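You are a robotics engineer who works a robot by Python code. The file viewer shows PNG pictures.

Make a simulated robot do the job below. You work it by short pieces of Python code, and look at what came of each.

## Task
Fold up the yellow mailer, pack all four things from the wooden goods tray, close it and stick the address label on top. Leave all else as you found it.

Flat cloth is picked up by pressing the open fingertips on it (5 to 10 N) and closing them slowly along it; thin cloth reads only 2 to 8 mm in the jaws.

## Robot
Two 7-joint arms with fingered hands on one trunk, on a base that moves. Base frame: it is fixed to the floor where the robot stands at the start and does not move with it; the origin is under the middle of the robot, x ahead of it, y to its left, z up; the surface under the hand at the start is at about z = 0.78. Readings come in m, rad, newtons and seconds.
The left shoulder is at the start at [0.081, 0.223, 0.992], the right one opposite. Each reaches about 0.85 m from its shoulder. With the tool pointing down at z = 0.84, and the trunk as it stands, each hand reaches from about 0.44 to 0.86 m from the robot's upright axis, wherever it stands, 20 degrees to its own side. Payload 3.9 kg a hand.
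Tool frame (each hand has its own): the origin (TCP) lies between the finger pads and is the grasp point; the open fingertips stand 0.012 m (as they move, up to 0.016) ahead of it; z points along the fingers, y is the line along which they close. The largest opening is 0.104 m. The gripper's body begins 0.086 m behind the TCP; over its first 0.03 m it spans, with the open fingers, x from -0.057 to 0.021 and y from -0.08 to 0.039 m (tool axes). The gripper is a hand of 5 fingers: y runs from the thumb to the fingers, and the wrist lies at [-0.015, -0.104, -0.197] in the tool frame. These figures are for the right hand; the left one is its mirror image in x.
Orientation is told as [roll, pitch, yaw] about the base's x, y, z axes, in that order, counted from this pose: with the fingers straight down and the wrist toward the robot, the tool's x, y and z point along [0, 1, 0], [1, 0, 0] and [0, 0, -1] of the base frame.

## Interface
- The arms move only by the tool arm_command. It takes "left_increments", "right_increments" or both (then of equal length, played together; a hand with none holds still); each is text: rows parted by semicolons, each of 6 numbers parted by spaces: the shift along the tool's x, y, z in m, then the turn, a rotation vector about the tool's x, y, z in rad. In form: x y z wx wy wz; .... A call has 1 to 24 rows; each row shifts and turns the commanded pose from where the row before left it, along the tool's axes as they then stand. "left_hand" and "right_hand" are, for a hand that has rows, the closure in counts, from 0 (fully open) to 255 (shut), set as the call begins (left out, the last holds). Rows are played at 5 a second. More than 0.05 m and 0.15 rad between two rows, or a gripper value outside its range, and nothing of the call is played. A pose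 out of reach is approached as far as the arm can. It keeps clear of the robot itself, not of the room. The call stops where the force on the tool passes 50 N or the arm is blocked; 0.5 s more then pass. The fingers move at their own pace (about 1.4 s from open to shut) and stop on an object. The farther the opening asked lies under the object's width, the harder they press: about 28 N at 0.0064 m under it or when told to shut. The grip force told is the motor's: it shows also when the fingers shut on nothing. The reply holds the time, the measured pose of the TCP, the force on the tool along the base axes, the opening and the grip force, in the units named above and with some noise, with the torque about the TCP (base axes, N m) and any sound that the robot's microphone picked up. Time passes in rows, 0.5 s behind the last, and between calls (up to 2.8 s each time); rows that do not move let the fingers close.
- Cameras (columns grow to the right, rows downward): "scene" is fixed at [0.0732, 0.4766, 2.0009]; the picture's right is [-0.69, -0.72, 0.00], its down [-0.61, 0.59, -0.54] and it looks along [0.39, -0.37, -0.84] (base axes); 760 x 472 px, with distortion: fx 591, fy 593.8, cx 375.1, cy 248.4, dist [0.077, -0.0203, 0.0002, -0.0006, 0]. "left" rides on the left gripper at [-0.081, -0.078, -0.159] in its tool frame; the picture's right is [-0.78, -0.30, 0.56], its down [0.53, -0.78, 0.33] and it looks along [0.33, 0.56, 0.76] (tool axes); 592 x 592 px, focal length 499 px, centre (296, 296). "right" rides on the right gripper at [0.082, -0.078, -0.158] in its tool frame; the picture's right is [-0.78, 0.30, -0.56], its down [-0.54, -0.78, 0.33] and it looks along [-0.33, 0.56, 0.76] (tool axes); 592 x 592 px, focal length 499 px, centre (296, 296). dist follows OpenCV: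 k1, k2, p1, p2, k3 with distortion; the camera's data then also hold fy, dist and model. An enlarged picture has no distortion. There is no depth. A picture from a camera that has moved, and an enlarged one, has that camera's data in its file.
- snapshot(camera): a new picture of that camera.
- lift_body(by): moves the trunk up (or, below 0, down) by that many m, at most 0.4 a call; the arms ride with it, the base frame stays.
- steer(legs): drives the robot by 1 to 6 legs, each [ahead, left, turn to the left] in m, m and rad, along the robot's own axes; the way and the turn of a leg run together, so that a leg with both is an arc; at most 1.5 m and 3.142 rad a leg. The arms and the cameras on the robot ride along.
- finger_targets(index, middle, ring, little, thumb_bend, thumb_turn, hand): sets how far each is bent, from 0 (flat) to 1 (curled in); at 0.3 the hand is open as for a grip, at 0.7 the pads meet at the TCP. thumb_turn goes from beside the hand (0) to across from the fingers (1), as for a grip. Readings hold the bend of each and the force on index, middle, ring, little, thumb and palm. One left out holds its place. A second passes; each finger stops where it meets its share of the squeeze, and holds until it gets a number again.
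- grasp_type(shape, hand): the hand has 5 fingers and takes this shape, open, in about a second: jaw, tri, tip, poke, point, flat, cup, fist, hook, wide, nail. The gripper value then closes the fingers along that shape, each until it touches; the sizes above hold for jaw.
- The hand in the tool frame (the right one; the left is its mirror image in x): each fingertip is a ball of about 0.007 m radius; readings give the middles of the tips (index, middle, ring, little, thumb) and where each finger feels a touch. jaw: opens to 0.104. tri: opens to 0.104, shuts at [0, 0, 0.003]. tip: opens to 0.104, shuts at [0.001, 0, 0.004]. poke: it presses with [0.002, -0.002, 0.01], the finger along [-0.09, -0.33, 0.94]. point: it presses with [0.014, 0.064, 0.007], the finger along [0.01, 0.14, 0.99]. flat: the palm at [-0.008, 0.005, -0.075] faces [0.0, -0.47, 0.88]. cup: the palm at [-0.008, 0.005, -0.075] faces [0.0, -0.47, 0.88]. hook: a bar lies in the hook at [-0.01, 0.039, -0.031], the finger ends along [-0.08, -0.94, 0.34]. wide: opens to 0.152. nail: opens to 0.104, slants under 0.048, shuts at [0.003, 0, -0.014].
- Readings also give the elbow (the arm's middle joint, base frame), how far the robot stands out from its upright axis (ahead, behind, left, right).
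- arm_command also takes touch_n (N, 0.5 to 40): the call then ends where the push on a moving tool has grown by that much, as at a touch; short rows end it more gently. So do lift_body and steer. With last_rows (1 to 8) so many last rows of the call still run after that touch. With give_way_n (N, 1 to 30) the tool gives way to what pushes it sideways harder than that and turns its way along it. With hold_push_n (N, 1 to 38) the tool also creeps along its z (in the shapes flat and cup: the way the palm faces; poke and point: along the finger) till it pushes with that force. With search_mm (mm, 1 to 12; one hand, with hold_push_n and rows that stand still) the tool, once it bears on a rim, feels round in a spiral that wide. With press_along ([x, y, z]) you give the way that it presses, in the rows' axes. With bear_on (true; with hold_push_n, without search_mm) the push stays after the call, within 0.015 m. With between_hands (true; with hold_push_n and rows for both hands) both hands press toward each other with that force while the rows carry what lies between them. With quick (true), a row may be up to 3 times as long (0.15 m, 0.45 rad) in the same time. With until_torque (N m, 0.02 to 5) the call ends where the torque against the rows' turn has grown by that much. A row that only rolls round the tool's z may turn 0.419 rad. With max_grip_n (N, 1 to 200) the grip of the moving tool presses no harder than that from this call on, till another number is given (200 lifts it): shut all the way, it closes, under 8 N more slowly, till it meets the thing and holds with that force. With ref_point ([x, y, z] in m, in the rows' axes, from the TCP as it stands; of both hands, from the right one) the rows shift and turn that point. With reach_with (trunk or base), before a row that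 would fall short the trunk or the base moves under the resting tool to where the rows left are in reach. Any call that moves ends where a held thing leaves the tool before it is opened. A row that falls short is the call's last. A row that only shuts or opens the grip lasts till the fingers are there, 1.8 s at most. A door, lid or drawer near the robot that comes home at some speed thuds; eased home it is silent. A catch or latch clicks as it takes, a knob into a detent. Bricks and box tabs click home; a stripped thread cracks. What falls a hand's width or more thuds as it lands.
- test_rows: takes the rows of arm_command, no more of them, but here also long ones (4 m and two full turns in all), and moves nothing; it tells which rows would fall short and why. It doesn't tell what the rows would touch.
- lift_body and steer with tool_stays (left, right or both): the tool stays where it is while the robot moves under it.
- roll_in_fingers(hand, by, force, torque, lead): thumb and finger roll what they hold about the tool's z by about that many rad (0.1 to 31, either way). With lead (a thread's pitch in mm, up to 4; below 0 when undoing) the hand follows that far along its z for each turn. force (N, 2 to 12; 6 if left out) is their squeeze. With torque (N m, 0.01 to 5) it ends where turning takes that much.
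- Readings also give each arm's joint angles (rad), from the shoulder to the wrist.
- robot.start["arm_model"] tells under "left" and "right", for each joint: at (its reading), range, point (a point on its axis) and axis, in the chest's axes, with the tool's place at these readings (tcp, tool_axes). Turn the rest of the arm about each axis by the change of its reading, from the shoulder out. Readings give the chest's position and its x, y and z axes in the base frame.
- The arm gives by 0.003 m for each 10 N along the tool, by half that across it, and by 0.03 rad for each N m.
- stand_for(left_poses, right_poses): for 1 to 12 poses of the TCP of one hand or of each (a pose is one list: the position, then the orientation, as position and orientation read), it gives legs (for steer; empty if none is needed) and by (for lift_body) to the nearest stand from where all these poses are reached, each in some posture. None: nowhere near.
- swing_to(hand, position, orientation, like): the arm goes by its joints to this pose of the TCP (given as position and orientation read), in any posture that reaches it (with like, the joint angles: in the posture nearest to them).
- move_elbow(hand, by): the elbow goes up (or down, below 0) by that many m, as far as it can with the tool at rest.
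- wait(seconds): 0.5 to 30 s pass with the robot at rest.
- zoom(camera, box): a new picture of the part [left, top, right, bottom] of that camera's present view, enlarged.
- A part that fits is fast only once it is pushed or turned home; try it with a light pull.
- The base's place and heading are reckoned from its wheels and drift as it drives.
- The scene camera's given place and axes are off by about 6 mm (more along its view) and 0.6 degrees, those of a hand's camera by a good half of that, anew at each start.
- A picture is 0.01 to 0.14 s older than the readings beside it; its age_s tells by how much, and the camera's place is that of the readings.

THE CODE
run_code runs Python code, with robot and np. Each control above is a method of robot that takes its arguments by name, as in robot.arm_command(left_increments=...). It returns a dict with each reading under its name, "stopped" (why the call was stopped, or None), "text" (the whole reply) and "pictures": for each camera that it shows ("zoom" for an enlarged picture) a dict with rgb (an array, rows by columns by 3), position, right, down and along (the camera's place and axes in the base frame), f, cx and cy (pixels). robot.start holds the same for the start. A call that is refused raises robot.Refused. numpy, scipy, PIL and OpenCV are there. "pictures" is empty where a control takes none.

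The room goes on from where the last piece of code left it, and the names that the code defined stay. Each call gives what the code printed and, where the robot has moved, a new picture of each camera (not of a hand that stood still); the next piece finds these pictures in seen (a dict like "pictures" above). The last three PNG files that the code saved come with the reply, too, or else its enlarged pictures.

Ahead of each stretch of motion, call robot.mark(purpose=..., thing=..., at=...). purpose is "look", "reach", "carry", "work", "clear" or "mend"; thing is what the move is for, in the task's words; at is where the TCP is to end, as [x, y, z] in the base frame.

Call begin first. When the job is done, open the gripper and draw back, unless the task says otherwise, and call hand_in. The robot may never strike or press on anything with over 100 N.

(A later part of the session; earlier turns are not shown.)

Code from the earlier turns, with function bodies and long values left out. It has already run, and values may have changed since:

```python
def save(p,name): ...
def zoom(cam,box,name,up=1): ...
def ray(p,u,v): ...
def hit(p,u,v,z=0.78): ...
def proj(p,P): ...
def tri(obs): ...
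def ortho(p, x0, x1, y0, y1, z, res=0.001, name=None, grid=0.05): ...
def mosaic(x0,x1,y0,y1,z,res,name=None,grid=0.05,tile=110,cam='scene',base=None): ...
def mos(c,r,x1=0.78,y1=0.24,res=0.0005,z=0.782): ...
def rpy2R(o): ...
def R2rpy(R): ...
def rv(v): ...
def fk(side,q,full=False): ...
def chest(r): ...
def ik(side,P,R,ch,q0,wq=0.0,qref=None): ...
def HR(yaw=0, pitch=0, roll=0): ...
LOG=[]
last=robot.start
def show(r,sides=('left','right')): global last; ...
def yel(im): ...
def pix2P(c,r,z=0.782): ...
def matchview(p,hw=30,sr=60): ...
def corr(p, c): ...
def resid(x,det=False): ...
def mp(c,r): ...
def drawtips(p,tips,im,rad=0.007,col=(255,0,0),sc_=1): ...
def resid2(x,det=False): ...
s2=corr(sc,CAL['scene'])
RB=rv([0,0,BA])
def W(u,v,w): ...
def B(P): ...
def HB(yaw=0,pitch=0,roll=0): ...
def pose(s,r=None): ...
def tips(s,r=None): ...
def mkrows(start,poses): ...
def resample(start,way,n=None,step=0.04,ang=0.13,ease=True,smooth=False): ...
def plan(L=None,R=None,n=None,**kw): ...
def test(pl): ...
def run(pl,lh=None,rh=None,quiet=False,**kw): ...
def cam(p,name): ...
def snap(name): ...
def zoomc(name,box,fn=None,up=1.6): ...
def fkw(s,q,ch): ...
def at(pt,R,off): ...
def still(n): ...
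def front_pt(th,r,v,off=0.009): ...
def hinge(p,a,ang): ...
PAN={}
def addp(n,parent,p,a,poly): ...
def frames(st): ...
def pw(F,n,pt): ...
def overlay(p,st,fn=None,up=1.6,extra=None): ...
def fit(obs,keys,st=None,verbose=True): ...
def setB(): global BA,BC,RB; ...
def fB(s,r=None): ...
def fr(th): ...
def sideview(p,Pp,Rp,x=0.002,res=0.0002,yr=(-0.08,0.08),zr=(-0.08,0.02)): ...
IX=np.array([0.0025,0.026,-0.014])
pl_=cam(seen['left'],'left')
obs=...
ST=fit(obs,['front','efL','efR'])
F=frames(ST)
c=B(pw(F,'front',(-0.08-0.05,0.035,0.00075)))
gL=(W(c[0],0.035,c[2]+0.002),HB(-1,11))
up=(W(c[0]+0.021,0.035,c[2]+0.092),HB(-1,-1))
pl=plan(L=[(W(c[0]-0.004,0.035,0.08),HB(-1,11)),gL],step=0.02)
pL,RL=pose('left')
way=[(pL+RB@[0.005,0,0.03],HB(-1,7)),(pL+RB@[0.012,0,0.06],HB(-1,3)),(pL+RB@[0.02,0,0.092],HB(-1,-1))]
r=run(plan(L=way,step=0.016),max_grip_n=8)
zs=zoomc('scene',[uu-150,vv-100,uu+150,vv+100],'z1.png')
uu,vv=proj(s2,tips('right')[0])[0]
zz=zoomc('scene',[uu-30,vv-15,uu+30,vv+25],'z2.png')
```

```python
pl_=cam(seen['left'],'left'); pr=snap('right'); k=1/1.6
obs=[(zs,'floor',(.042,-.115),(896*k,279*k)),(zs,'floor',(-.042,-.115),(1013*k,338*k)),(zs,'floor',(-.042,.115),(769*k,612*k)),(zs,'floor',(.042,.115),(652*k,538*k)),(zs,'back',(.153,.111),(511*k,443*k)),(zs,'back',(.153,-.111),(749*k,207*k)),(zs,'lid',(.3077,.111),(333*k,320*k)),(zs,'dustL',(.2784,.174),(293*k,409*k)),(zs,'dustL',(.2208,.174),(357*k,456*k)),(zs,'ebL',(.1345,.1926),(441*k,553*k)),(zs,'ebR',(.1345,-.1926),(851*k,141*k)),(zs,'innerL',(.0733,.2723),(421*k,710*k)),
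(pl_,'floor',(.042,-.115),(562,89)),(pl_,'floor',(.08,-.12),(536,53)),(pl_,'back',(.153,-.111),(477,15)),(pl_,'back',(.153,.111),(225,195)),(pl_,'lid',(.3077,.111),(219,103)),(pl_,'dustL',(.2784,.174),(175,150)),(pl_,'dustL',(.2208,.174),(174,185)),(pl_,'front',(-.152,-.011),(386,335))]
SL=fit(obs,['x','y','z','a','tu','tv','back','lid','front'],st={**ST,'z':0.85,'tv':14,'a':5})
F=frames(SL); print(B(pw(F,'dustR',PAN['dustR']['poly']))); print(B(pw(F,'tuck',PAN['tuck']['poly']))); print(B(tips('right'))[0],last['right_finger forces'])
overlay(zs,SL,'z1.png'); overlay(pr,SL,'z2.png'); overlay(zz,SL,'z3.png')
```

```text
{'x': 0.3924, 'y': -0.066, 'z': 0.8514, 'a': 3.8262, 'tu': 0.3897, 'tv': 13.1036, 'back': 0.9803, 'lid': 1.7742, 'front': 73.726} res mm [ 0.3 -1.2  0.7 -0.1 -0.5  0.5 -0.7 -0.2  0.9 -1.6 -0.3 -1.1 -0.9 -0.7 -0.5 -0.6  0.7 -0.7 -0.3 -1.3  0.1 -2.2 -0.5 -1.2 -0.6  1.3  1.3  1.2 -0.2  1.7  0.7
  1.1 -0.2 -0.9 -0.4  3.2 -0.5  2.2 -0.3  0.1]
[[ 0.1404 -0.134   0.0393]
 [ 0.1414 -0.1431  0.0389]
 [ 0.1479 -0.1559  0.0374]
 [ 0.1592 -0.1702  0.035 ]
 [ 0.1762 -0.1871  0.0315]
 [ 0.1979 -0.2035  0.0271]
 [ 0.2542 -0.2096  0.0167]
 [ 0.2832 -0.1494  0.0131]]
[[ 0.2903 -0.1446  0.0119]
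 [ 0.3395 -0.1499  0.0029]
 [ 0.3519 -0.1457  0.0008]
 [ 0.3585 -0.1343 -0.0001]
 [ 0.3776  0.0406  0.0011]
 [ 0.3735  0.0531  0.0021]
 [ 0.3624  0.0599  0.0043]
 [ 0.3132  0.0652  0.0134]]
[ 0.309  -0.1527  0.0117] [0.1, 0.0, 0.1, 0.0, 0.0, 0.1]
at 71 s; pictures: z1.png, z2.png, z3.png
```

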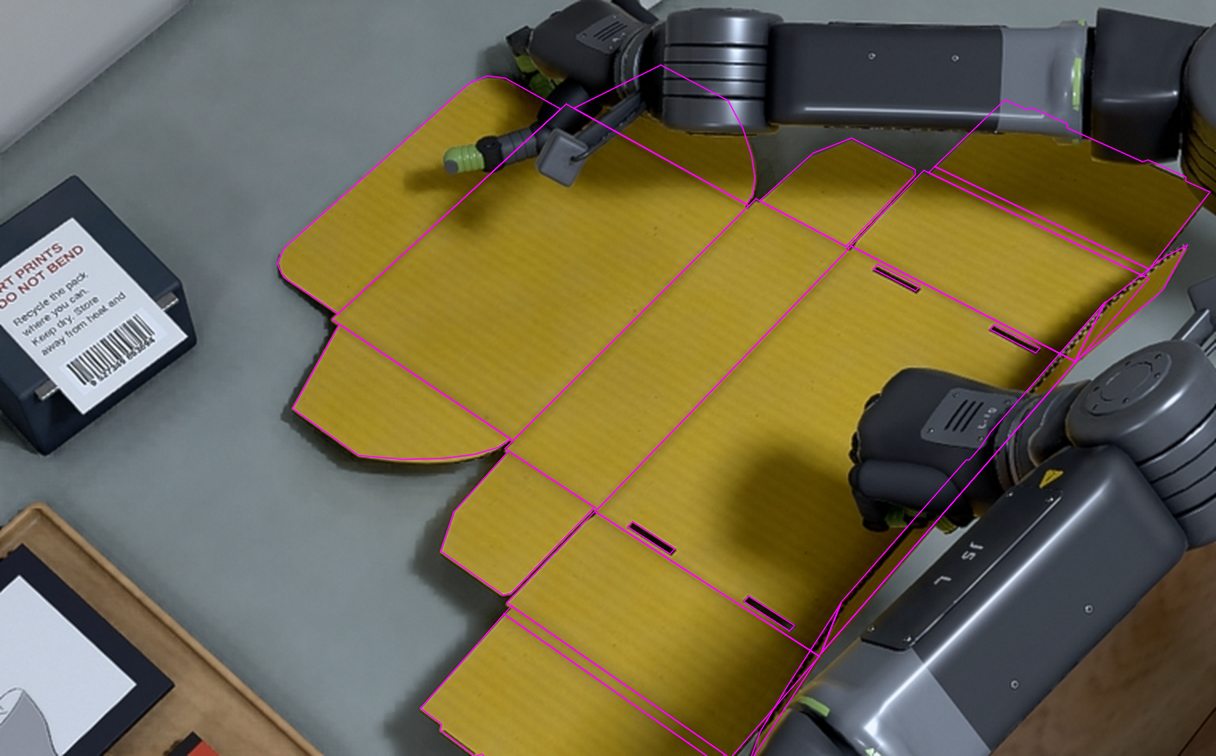

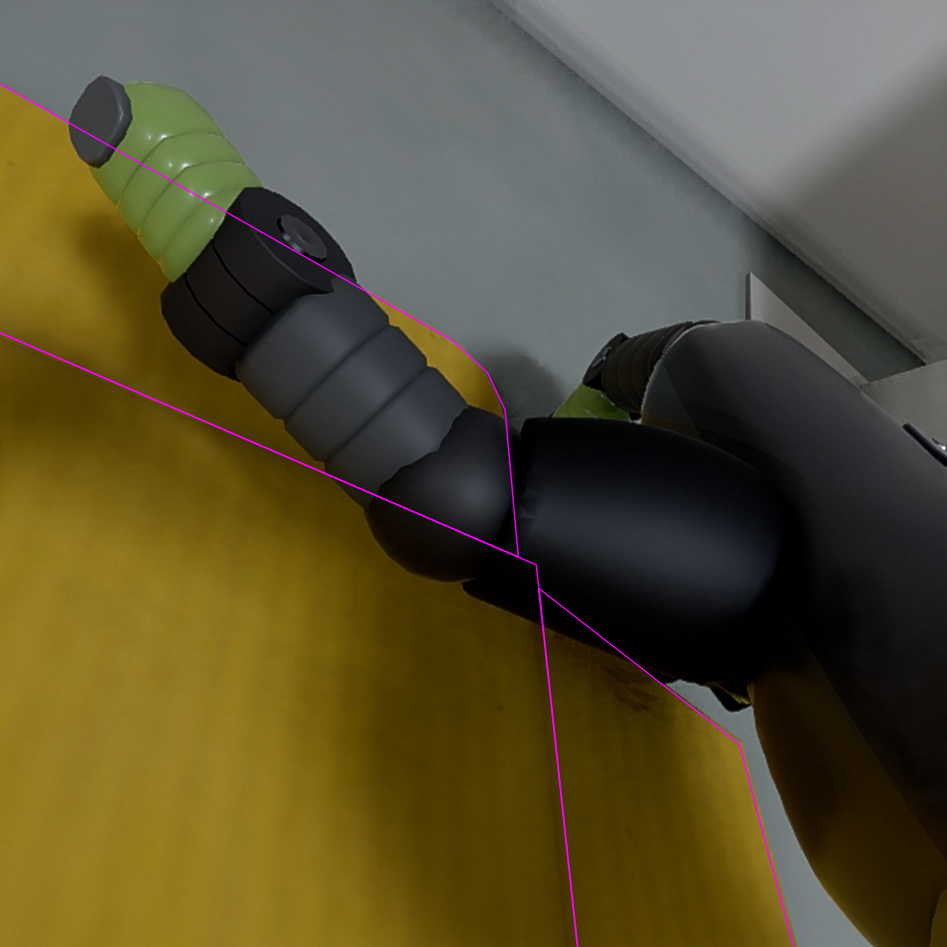

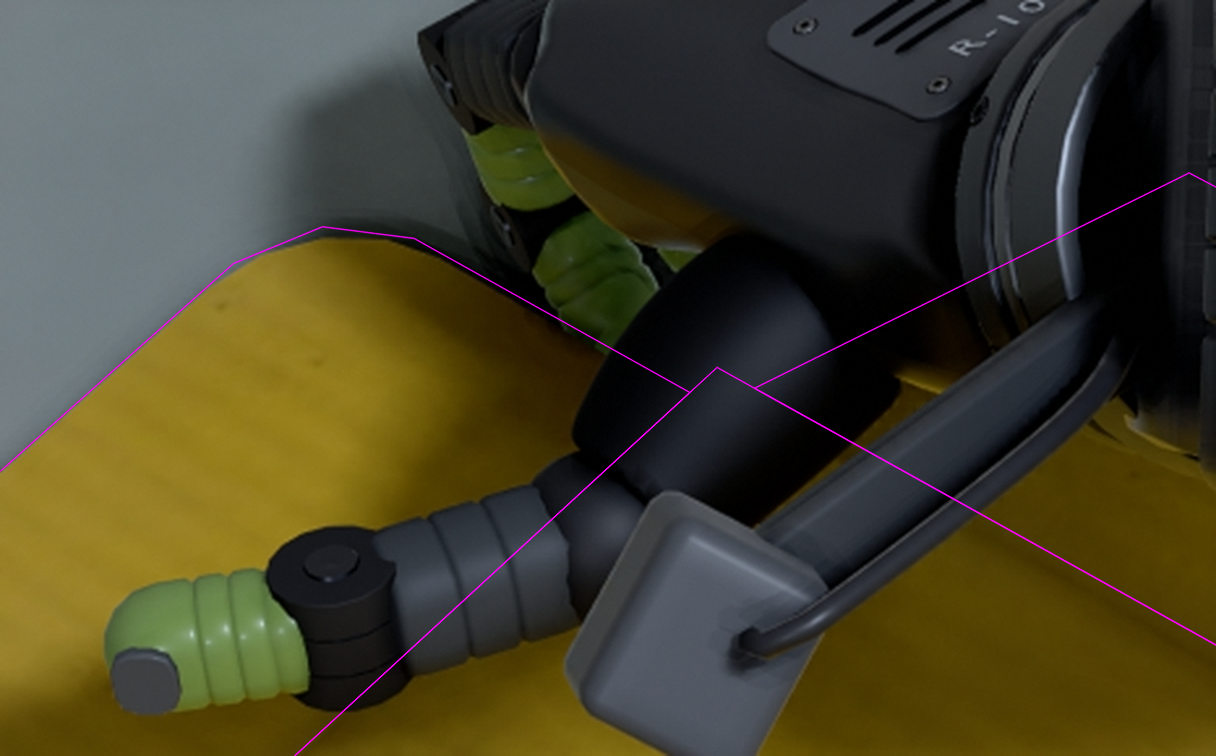

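```python
pL,RL=pose('left'); Rg=pose('right')[1]
robot.mark(purpose="reach",thing="lid panel of the yellow mailer (finger under its flap)",at=list(at((0.274,-0.156,0.008),Rg,IX)[0]))
Rw=[at((0.305,-0.153,0.009),Rg,IX),at((0.295,-0.154,0.0078),Rg,IX),at((0.273,-0.156,0.0078),Rg,IX)]
Lw=[(pL+RB@[0.003,0,0.014],HB(0,-3)),(pL+RB@[0.004,0,0.016],HB(0,-3))]
r=run(plan(L=Lw,R=Rw,step=0.007),max_grip_n=8); print(B(tips('right'))[0],r.get('right_touch'))
uu,vv=proj(s2,W(0.15,0,0))[0]; zs=zoomc('scene',[uu-150,vv-100,uu+150,vv+100]); overlay(zs,SL,'z1.png')
uu,vv=proj(s2,tips('right')[0])[0]; zz=zoomc('scene',[uu-30,vv-15,uu+30,vv+25],'z2.png')
```

```text
>> left joints allow a turn about the tool's z of : [4.189, -2.094]
  >> right joints allow a turn about the tool's z of : [0.524, -0.698]
left t=73.0 P [ 0.3183 -0.0375  0.9393] rpy [ 0.3  3.  10.1] F [-1.6, 0.1, -0.5] w 0.0 ff [6.4, 2.0, 0.0, 0.1, 10.0, 0.0]
right t=73.0 P [ 0.66   -0.1636  0.7699] rpy [-0.1 -7.  -8. ] F [2.8, -0.1, 2.5] w 0.1128 ff [4.4, 0.5, 0.0, 0.1, 0.0, 0.1]
   left B [-0.0664  0.0335  0.1603] err mm [ 0.7  1.4 -0.3] deg 0.4 q [ 1.89  0.46 -1.44  2.14  1.21 -1.74  1.65] elbow [0.1934, 0.2571, 1.113]
   right B [ 0.2482 -0.15   -0.0091] err mm [-1.1  0.8  0.1] deg 0.3 q [ 1.62  0.23 -1.76  0.88  0.88 -0.97  1.26] elbow [0.3111, -0.3604, 1.0231]
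[ 0.2745 -0.1576  0.0086] [[0.0044, 0.0251, -0.0088], [-0.0104, 0.0014, -0.0233], None, None, None]
at 73 s; pictures: scene, right, left, z1.png, z2.png
```

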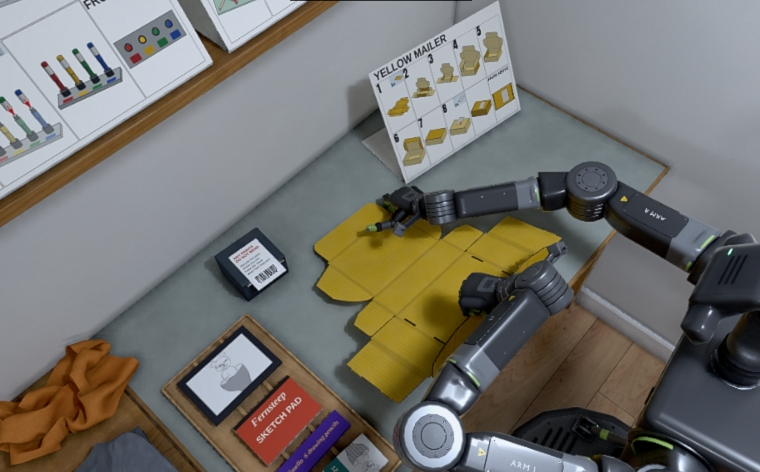

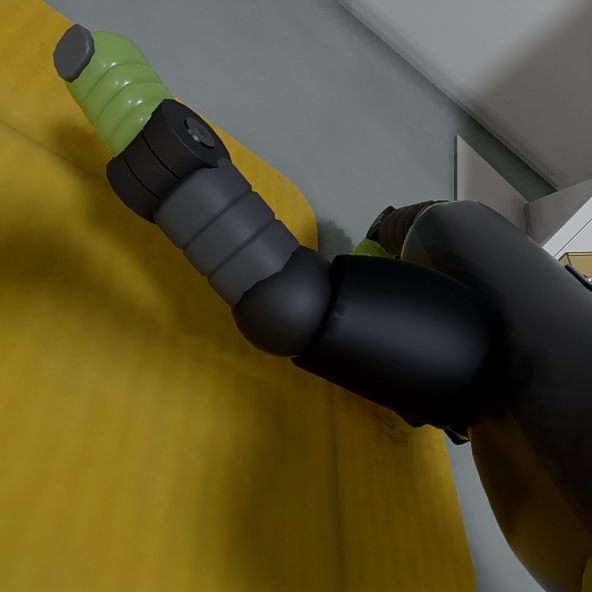

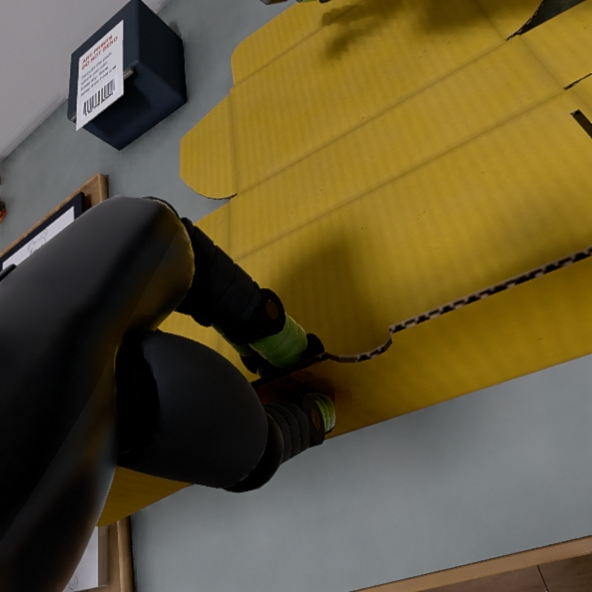

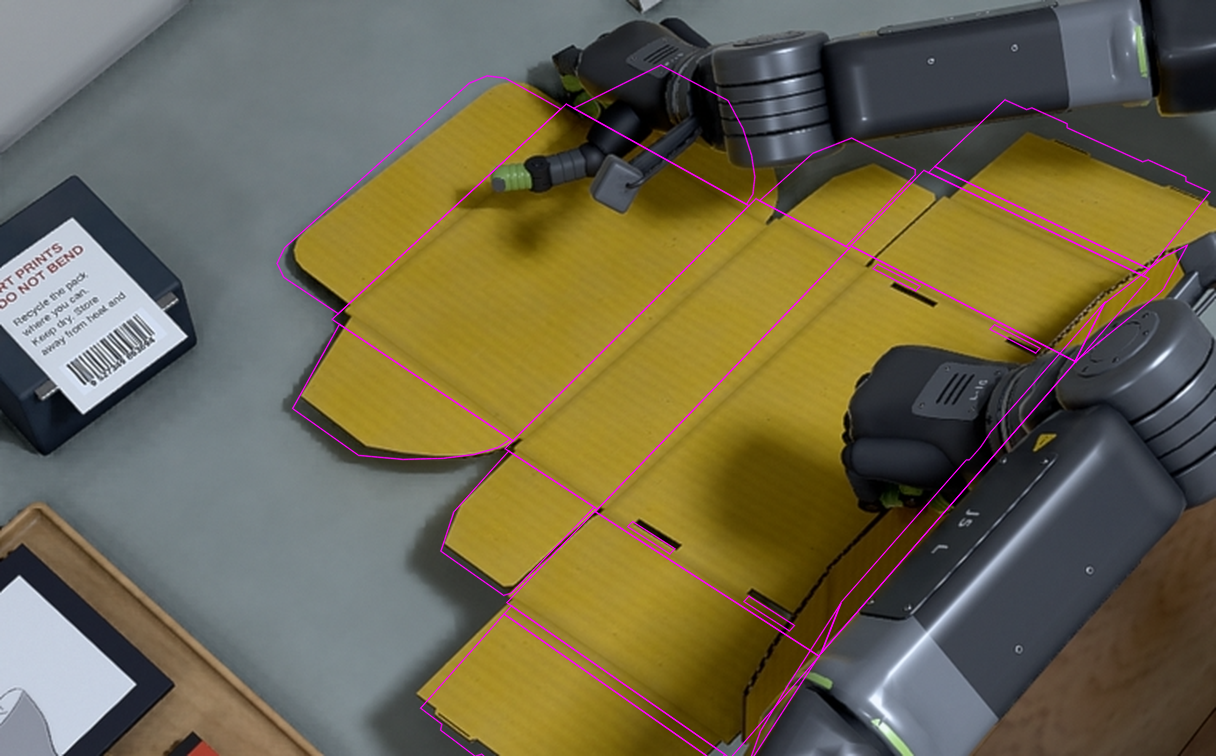

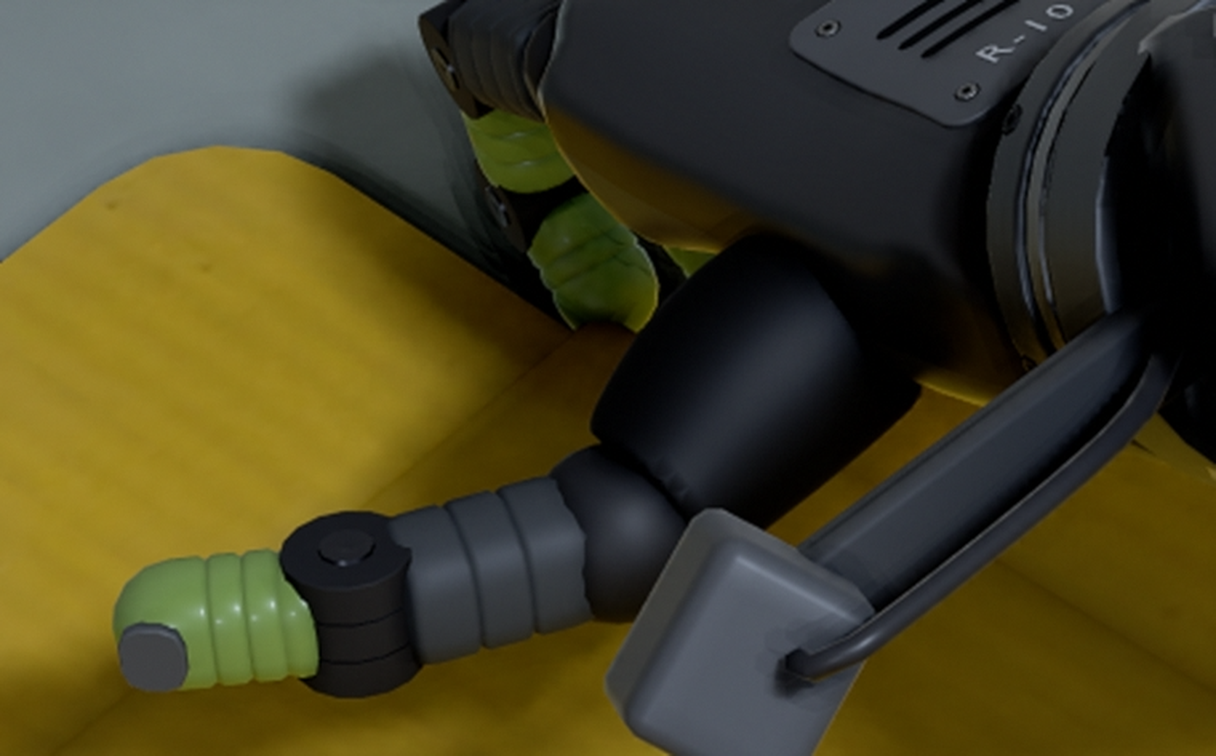

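```python
r=show(robot.finger_targets(hand='right',middle=1.0,ring=1.0,little=1.0)); print(r['right_fingertips'],r.get('right_touch'))
uu,vv=proj(s2,W(0.15,0,0))[0]; zs=zoomc('scene',[uu-150,vv-100,uu+150,vv+100],'z1.png')
uu,vv=proj(s2,tips('right')[0])[0]; zz=zoomc('scene',[uu-20,vv-12,uu+20,vv+14],'z2.png')
```

```text
left t=74.2 P [ 0.3181 -0.0376  0.9393] rpy [ 0.3  3.  10. ] F [-1.7, 0.4, 0.5] w 0.0 ff [6.7, 1.9, 0.1, 0.0, 10.5, 0.0]
right t=74.2 P [ 0.6596 -0.1635  0.7697] rpy [-0.1 -6.9 -8. ] F [2.1, 0.9, 2.0] w 0.1133 ff [4.0, 0.0, 0.0, 0.0, 0.1, 0.0]
[[0.0009, 0.0293, -0.0142], [-0.0094, -0.0047, -0.0501], [-0.024, -0.0069, -0.0587], [-0.0337, -0.007, -0.0663], [0.1031, -0.0061, -0.0852]] [[0.0047, 0.0263, -0.0101], None, None, None, None]
at 74 s; pictures: scene, z1.png, z2.png
```

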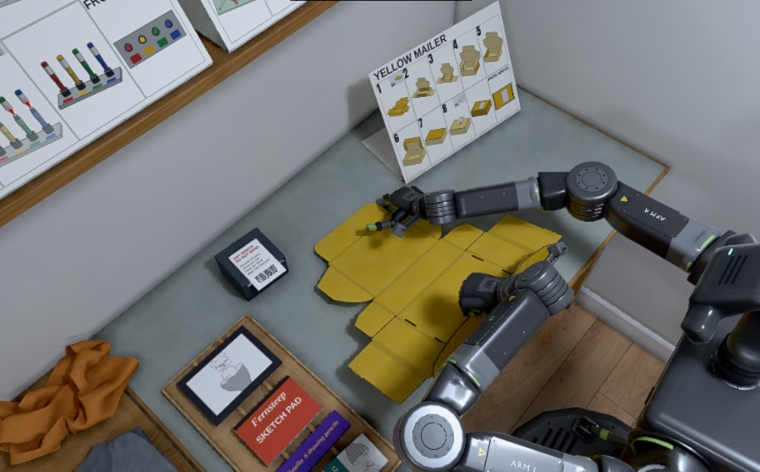

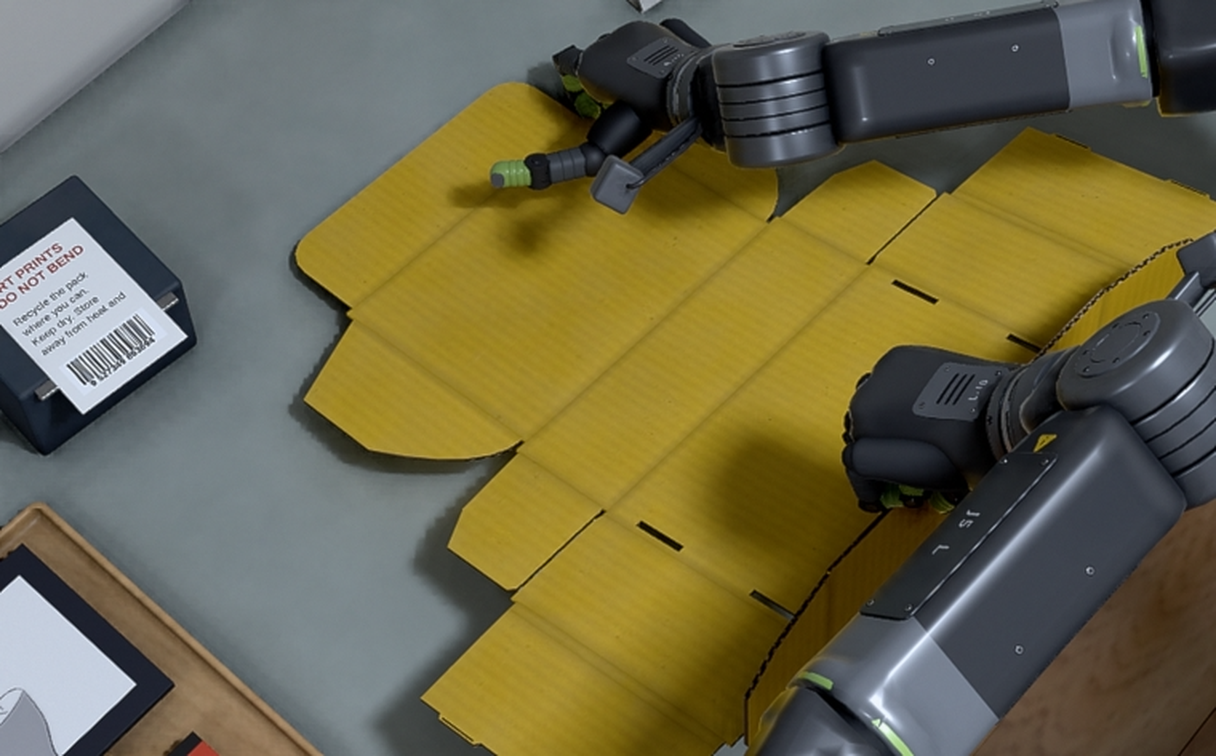

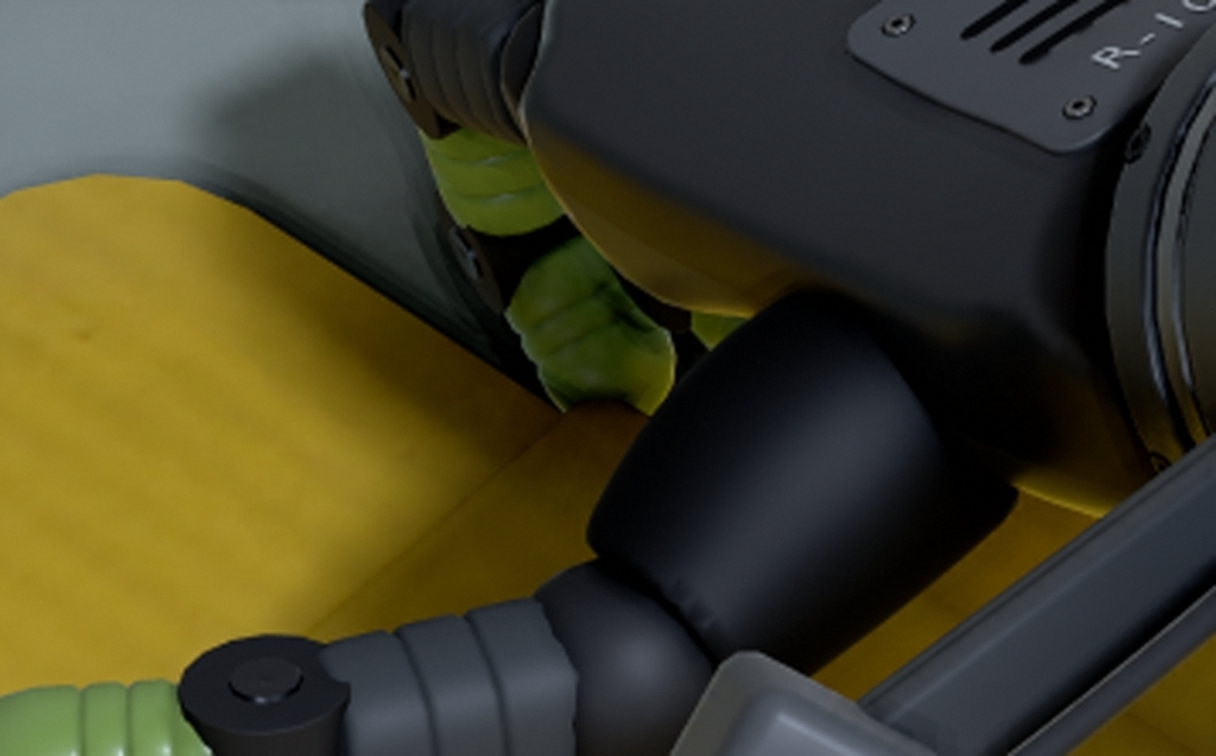

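```python
pl_=snap('left'); pr=snap('right')
obs=[(zs,'floor',(.042,-.115),(915*k,292*k)),(zs,'floor',(-.042,.115),(773*k,604*k)),(zs,'floor',(.042,.115),(660*k,536*k)),(zs,'back',(.153,.111),(523*k,442*k)),(zs,'back',(.153,-.111),(768*k,221*k)),(zs,'lid',(.3077,.111),(346*k,314*k)),(zs,'dustL',(.2784,.174),(304*k,398*k)),(zs,'dustL',(.2208,.174),(367*k,449*k)),(zs,'ebL',(.1345,.1926),(448*k,546*k)),(zs,'ebR',(.1345,-.1926),(876*k,160*k)),(zs,'innerL',(.0733,.2723),(421*k,697*k)),(zs,'innerR',(.0733,-.2723),(1026*k,127*k)),(zz,'tuck',(.3077,-.1055),(563*k,412*k))]
SL=fit(obs,['x','y','z','a','tu','tv','back','lid'],st=SL)
overlay(pl_,SL,'z1.png'); overlay(pr,SL,'z2.png')
F=frames(SL); print(B(pw(F,'dustR',PAN['dustR']['poly']))); print(B(pw(F,'tuck',PAN['tuck']['poly']))); print(B(tips('right'))[0])
```

```text
{'x': 0.3837, 'y': -0.0654, 'z': 0.8606, 'a': 2.265, 'tu': 3.1834, 'tv': 19.2228, 'back': 6.0181, 'lid': 3.4151} res mm [-0.3 -0.5  0.3  0.2 -0.5 -0.1  0.7 -0.6  0.4  0.5  0.1 -0.4 -0.5  0.7  0.6 -0.4 -0.2 -0.  -1.7 -0.  -0.   0.4  1.   0.2  0.3  0. ]
[[ 0.1251 -0.1342  0.0336]
 [ 0.1257 -0.1434  0.0328]
 [ 0.1318 -0.1563  0.0308]
 [ 0.1426 -0.1708  0.0278]
 [ 0.159  -0.1882  0.0238]
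 [ 0.1803 -0.2052  0.019 ]
 [ 0.2365 -0.2128  0.0092]
 [ 0.2676 -0.1535  0.0088]]
[[ 0.275  -0.149   0.0079]
 [ 0.3241 -0.1556 -0.0006]
 [ 0.3366 -0.1518 -0.0024]
 [ 0.3437 -0.1407 -0.0026]
 [ 0.3689  0.0333  0.0069]
 [ 0.3653  0.0458  0.0085]
 [ 0.3544  0.0529  0.0109]
 [ 0.3052  0.0595  0.0194]]
[ 0.2742 -0.1574  0.0083]
at 74 s; pictures: z1.png, z2.png
```

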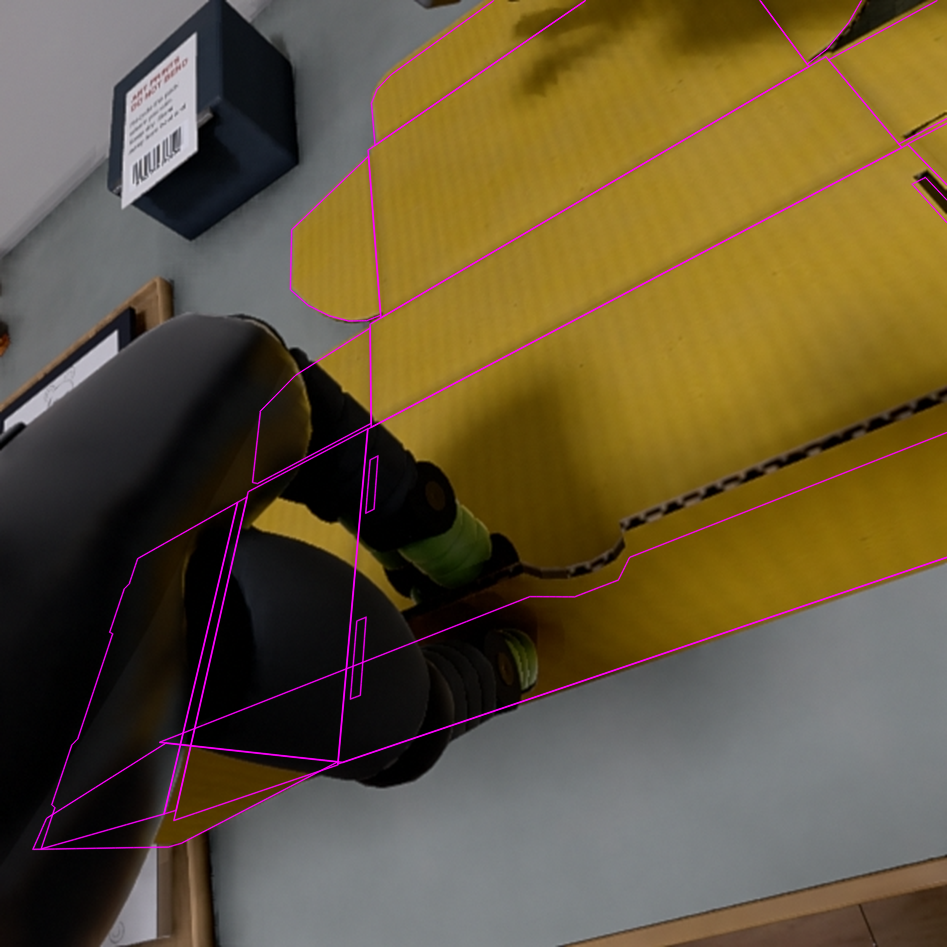

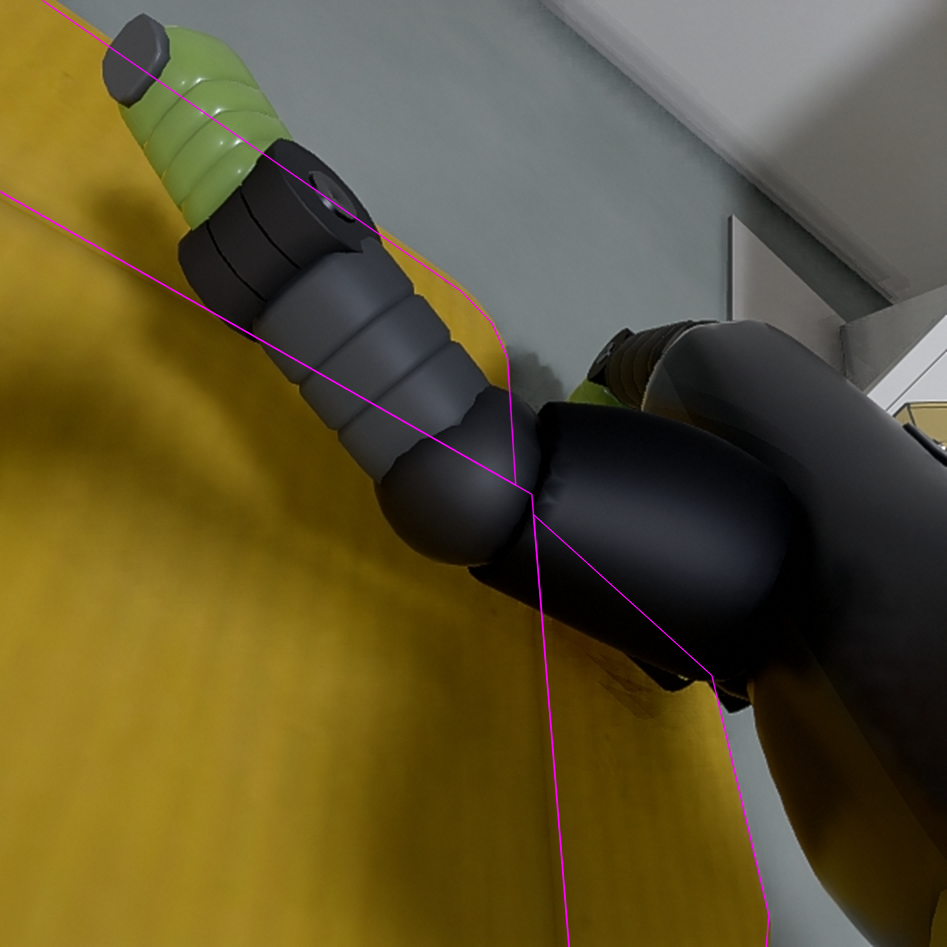

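```python
for rr in LOG[-5:]:
    print(rr['clock'],np.array(rr['left_fingertips'])[[0,1,4]].ravel(),rr['left_finger forces'],rr.get('left_touch'),rr['left_wrist_torque'],rr['left_bend'])
F=frames({**SL,'front':80}); pL,RL=pose('left'); print('wall dir in tool',RL.T@F['front'][:3,1],'normal',RL.T@F['front'][:3,2])
```

```text
66.7 [-0.0094  0.0246  0.0042  0.0089  0.0257  0.0042  0.0001 -0.0292  0.003 ] [0.1, 0.0, 0.1, 0.1, 0.1, 0.0] None [0.0, -0.03, 0.02] [0.56, 0.55, 0.95, 0.96, 0.54, 1.0]
68.9 [-0.0104  0.003   0.0039  0.0086  0.0036  0.0027  0.     -0.0095  0.0033] [7.0, 1.3, 0.0, 0.0, 8.1, 0.0] [[-0.0108, -0.0009, 0.0046], [0.0091, -0.0021, 0.0035], None, None, [-0.0004, -0.0051, 0.0028]] [0.01, 0.01, 0.07] [0.68, 0.71, 0.99, 0.99, 0.68, 1.0]
71.0 [-0.0094  0.0027  0.004   0.0086  0.0036  0.0027 -0.0003 -0.0113  0.003 ] [7.1, 1.4, 0.0, 0.0, 8.4, 0.0] [[-0.0091, -0.0029, 0.0038], [0.0088, -0.0013, 0.0039], None, None, [0.0003, -0.0054, 0.0031]] [0.01, 0.0, 0.05] [0.69, 0.71, 1.0, 1.0, 0.69, 1.0]
73.0 [-0.0094  0.0027  0.004   0.0091  0.0047  0.0028  0.0008 -0.0101  0.0028] [6.4, 2.0, 0.0, 0.1, 10.0, 0.0] [[-0.0072, -0.003, 0.003], [0.0103, 0.0001, 0.0034], None, None, [-0.0001, -0.0047, 0.0033]] [0.06, 0.05, 0.02] [0.7, 0.71, 1.0, 1.0, 0.68, 1.0]
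74.2 [-0.0094  0.0027  0.004   0.0091  0.0047  0.0028 -0.0002 -0.0111  0.003 ] [6.7, 1.9, 0.1, 0.0, 10.5, 0.0] [[-0.0076, -0.0032, 0.0032], [0.0104, 0.0, 0.0034], None, None, [-0.0012, -0.0053, 0.0035]] [0.04, 0.04, 0.02] [0.7, 0.71, 1.0, 1.0, 0.68, 1.0]
wall dir in tool [ 0.9886  0.14   -0.0559] normal [-0.1334  0.9851  0.1085]
at 74 s; pictures: none, as the robot has not moved
```

```python
robot.mark(purpose="mend",thing="yellow mailer (even out the pinch, move the finger to the flap's higher edge)",at=list(at((0.285,-0.187,0.0085),HB(-22,-3),IX)[0]))
r=show(robot.finger_targets(hand='left',middle=0.85),['left']); print(r['left_fingertips'],r['left_wrist_torque'])
IX=np.array([0.002,0.0272,-0.014])
Rw=[at((0.281,-0.162,0.0095),HB(-19,5),IX),at((0.286,-0.172,0.0095),HB(-20,1),IX),at((0.285,-0.187,0.0088),HB(-22,-3),IX)]
pl=plan(R=Rw,step=0.007); test(pl)
r=run(pl); print(B(tips('right'))[0],r.get('right_touch'),r['left_finger forces'])
uu,vv=proj(s2,W(0.15,0,0))[0]; zs=zoomc('scene',[uu-150,vv-100,uu+150,vv+100]); overlay(zs,SL,'z1.png')
uu,vv=proj(s2,tips('right')[0])[0]; zz=zoomc('scene',[uu-30,vv-15,uu+30,vv+25],'z2.png')
```

```text
left t=75.2 P [ 0.3183 -0.0377  0.9393] rpy [ 0.3  3.  10. ] F [-1.9, 0.7, -0.5] w 0.0003 ff [4.0, 3.2, 0.0, 0.0, 8.3, 0.1]
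[[-0.0094, 0.0027, 0.004], [0.0094, 0.0038, 0.0031], [0.0254, -0.0035, -0.0664], [0.0375, -0.0058, -0.0709], [-0.0003, -0.0115, 0.0025]] [0.03, -0.02, -0.03]
every row is in reach
right fingertips at the last pose, as now bent (base frame): [[0.705, -0.194, 0.786], [0.671, -0.198, 0.824], [0.667, -0.211, 0.833], [0.665, -0.22, 0.841], [0.695, -0.088, 0.859]]
  >> right joints allow a turn about the tool's z of : [0.175, -0.698]
right t=77.2 P [ 0.6762 -0.1892  0.7747] rpy [  0.    3.2 -11.8] F [0.2, 0.3, 1.9] w 0.1129 ff [1.4, 0.0, 0.1, 0.0, 0.0, 0.0]
   right B [ 0.2597 -0.178  -0.0043] err mm [ 1.3  0.6 -0.5] deg 0.3 q [ 1.61  0.11 -1.63  0.48  1.13 -1.01  0.89] elbow [0.3092, -0.3222, 1.0225]
[ 0.2856 -0.1873  0.008 ] [[0.0047, 0.0234, -0.0068], None, None, None, None] [4.3, 3.1, 0.0, 0.1, 7.5, 0.1]
at 77 s; pictures: scene, right, z1.png, z2.png
```

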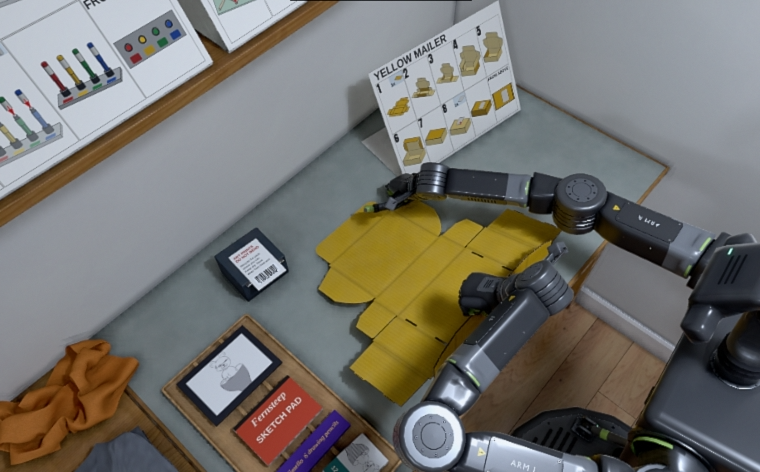

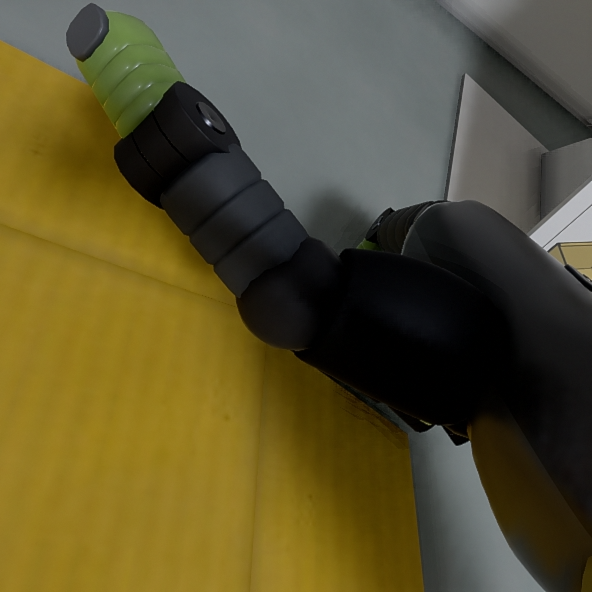

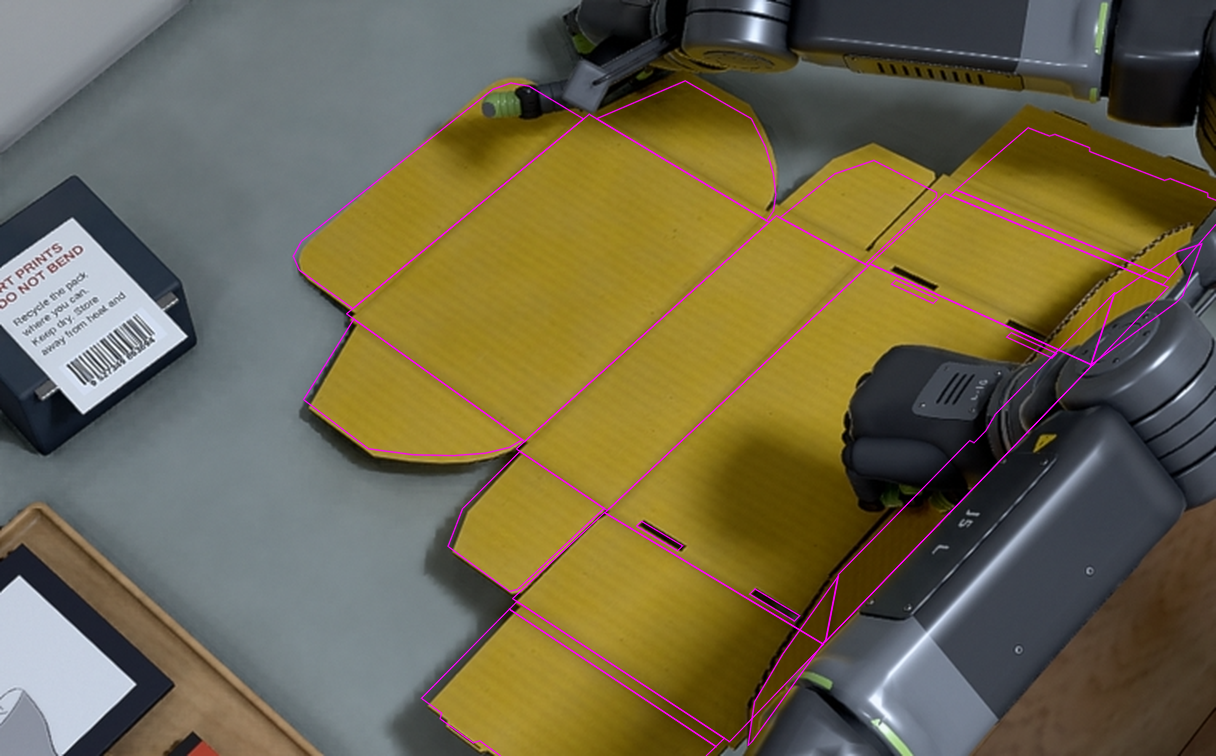

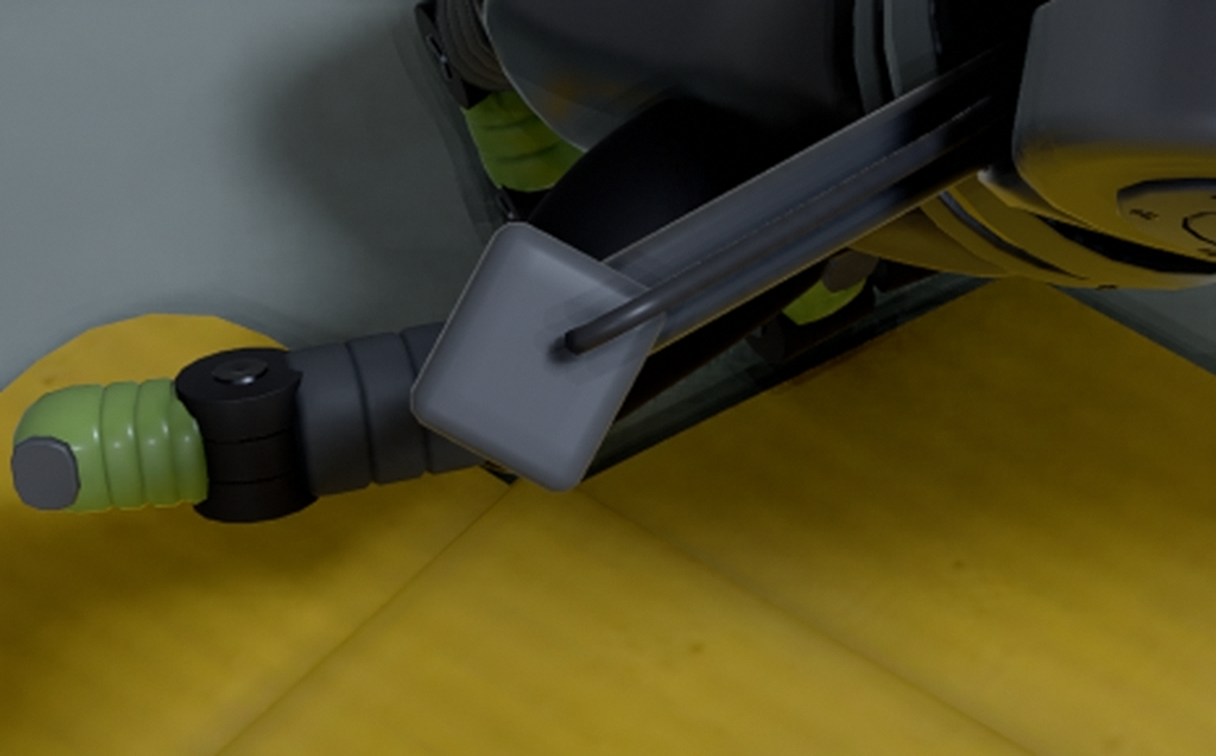

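```python
pl_=snap('left'); pr=snap('right')
obs=[(zs,'floor',(.042,-.115),(915*k,278*k)),(zs,'floor',(-.042,.115),(777*k,606*k)),(zs,'floor',(.042,.115),(662*k,536*k)),(zs,'back',(.153,.111),(526*k,444*k)),(zs,'back',(.153,-.111),(768*k,209*k)),(zs,'lid',(.3077,.111),(351*k,317*k)),(zs,'dustL',(.2784,.174),(308*k,404*k)),(zs,'dustL',(.2208,.174),(372*k,454*k)),(zs,'ebL',(.1345,.1926),(452*k,549*k)),(zs,'ebR',(.1345,-.1926),(874*k,144*k)),(zs,'innerL',(.0733,.2723),(427*k,703*k)),(zs,'innerR',(.0733,-.2723),(1023*k,105*k)),(zz,'tuck',(.3077,-.1055),(513*k,482*k)),(pr,'dustR',(.2784,-.174),(408,434))]
SL=fit(obs,['x','y','z','a','tu','tv','back','lid'],st=SL)
overlay(pl_,SL,'z1.png'); overlay(pr,SL,'z2.png')
F=frames(SL); print(B(pw(F,'dustR',PAN['dustR']['poly']))[-3:]); print(B(pw(F,'tuck',PAN['tuck']['poly']))[:5]); print(B(tips('right'))[0])
```

```text
{'x': 0.3856, 'y': -0.0685, 'z': 0.8603, 'a': 2.6078, 'tu': 0.447, 'tv': 17.3495, 'back': 2.392, 'lid': 4.4135} res mm [-0.4  0.2 -0.3  0.2 -0.2 -0.6  0.6 -1.5  0.1  1.1 -1.1  0.1 -0.   0.9  0.4 -0.4  0.2  0.4 -1.  -0.1  0.3  0.1  2.5 -0.1 -0.  -0.1 -0.1 -0.9]
[[ 0.1842 -0.2086  0.0263]
 [ 0.2403 -0.2158  0.0158]
 [ 0.2705 -0.1562  0.0121]]
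[[ 0.2778 -0.1516  0.0109]
 [ 0.3268 -0.158   0.0017]
 [ 0.3392 -0.154  -0.0004]
 [ 0.3461 -0.1428 -0.0013]
 [ 0.369   0.0317  0.    ]]
[ 0.2856 -0.1873  0.008 ]
at 77 s; pictures: z1.png, z2.png
```

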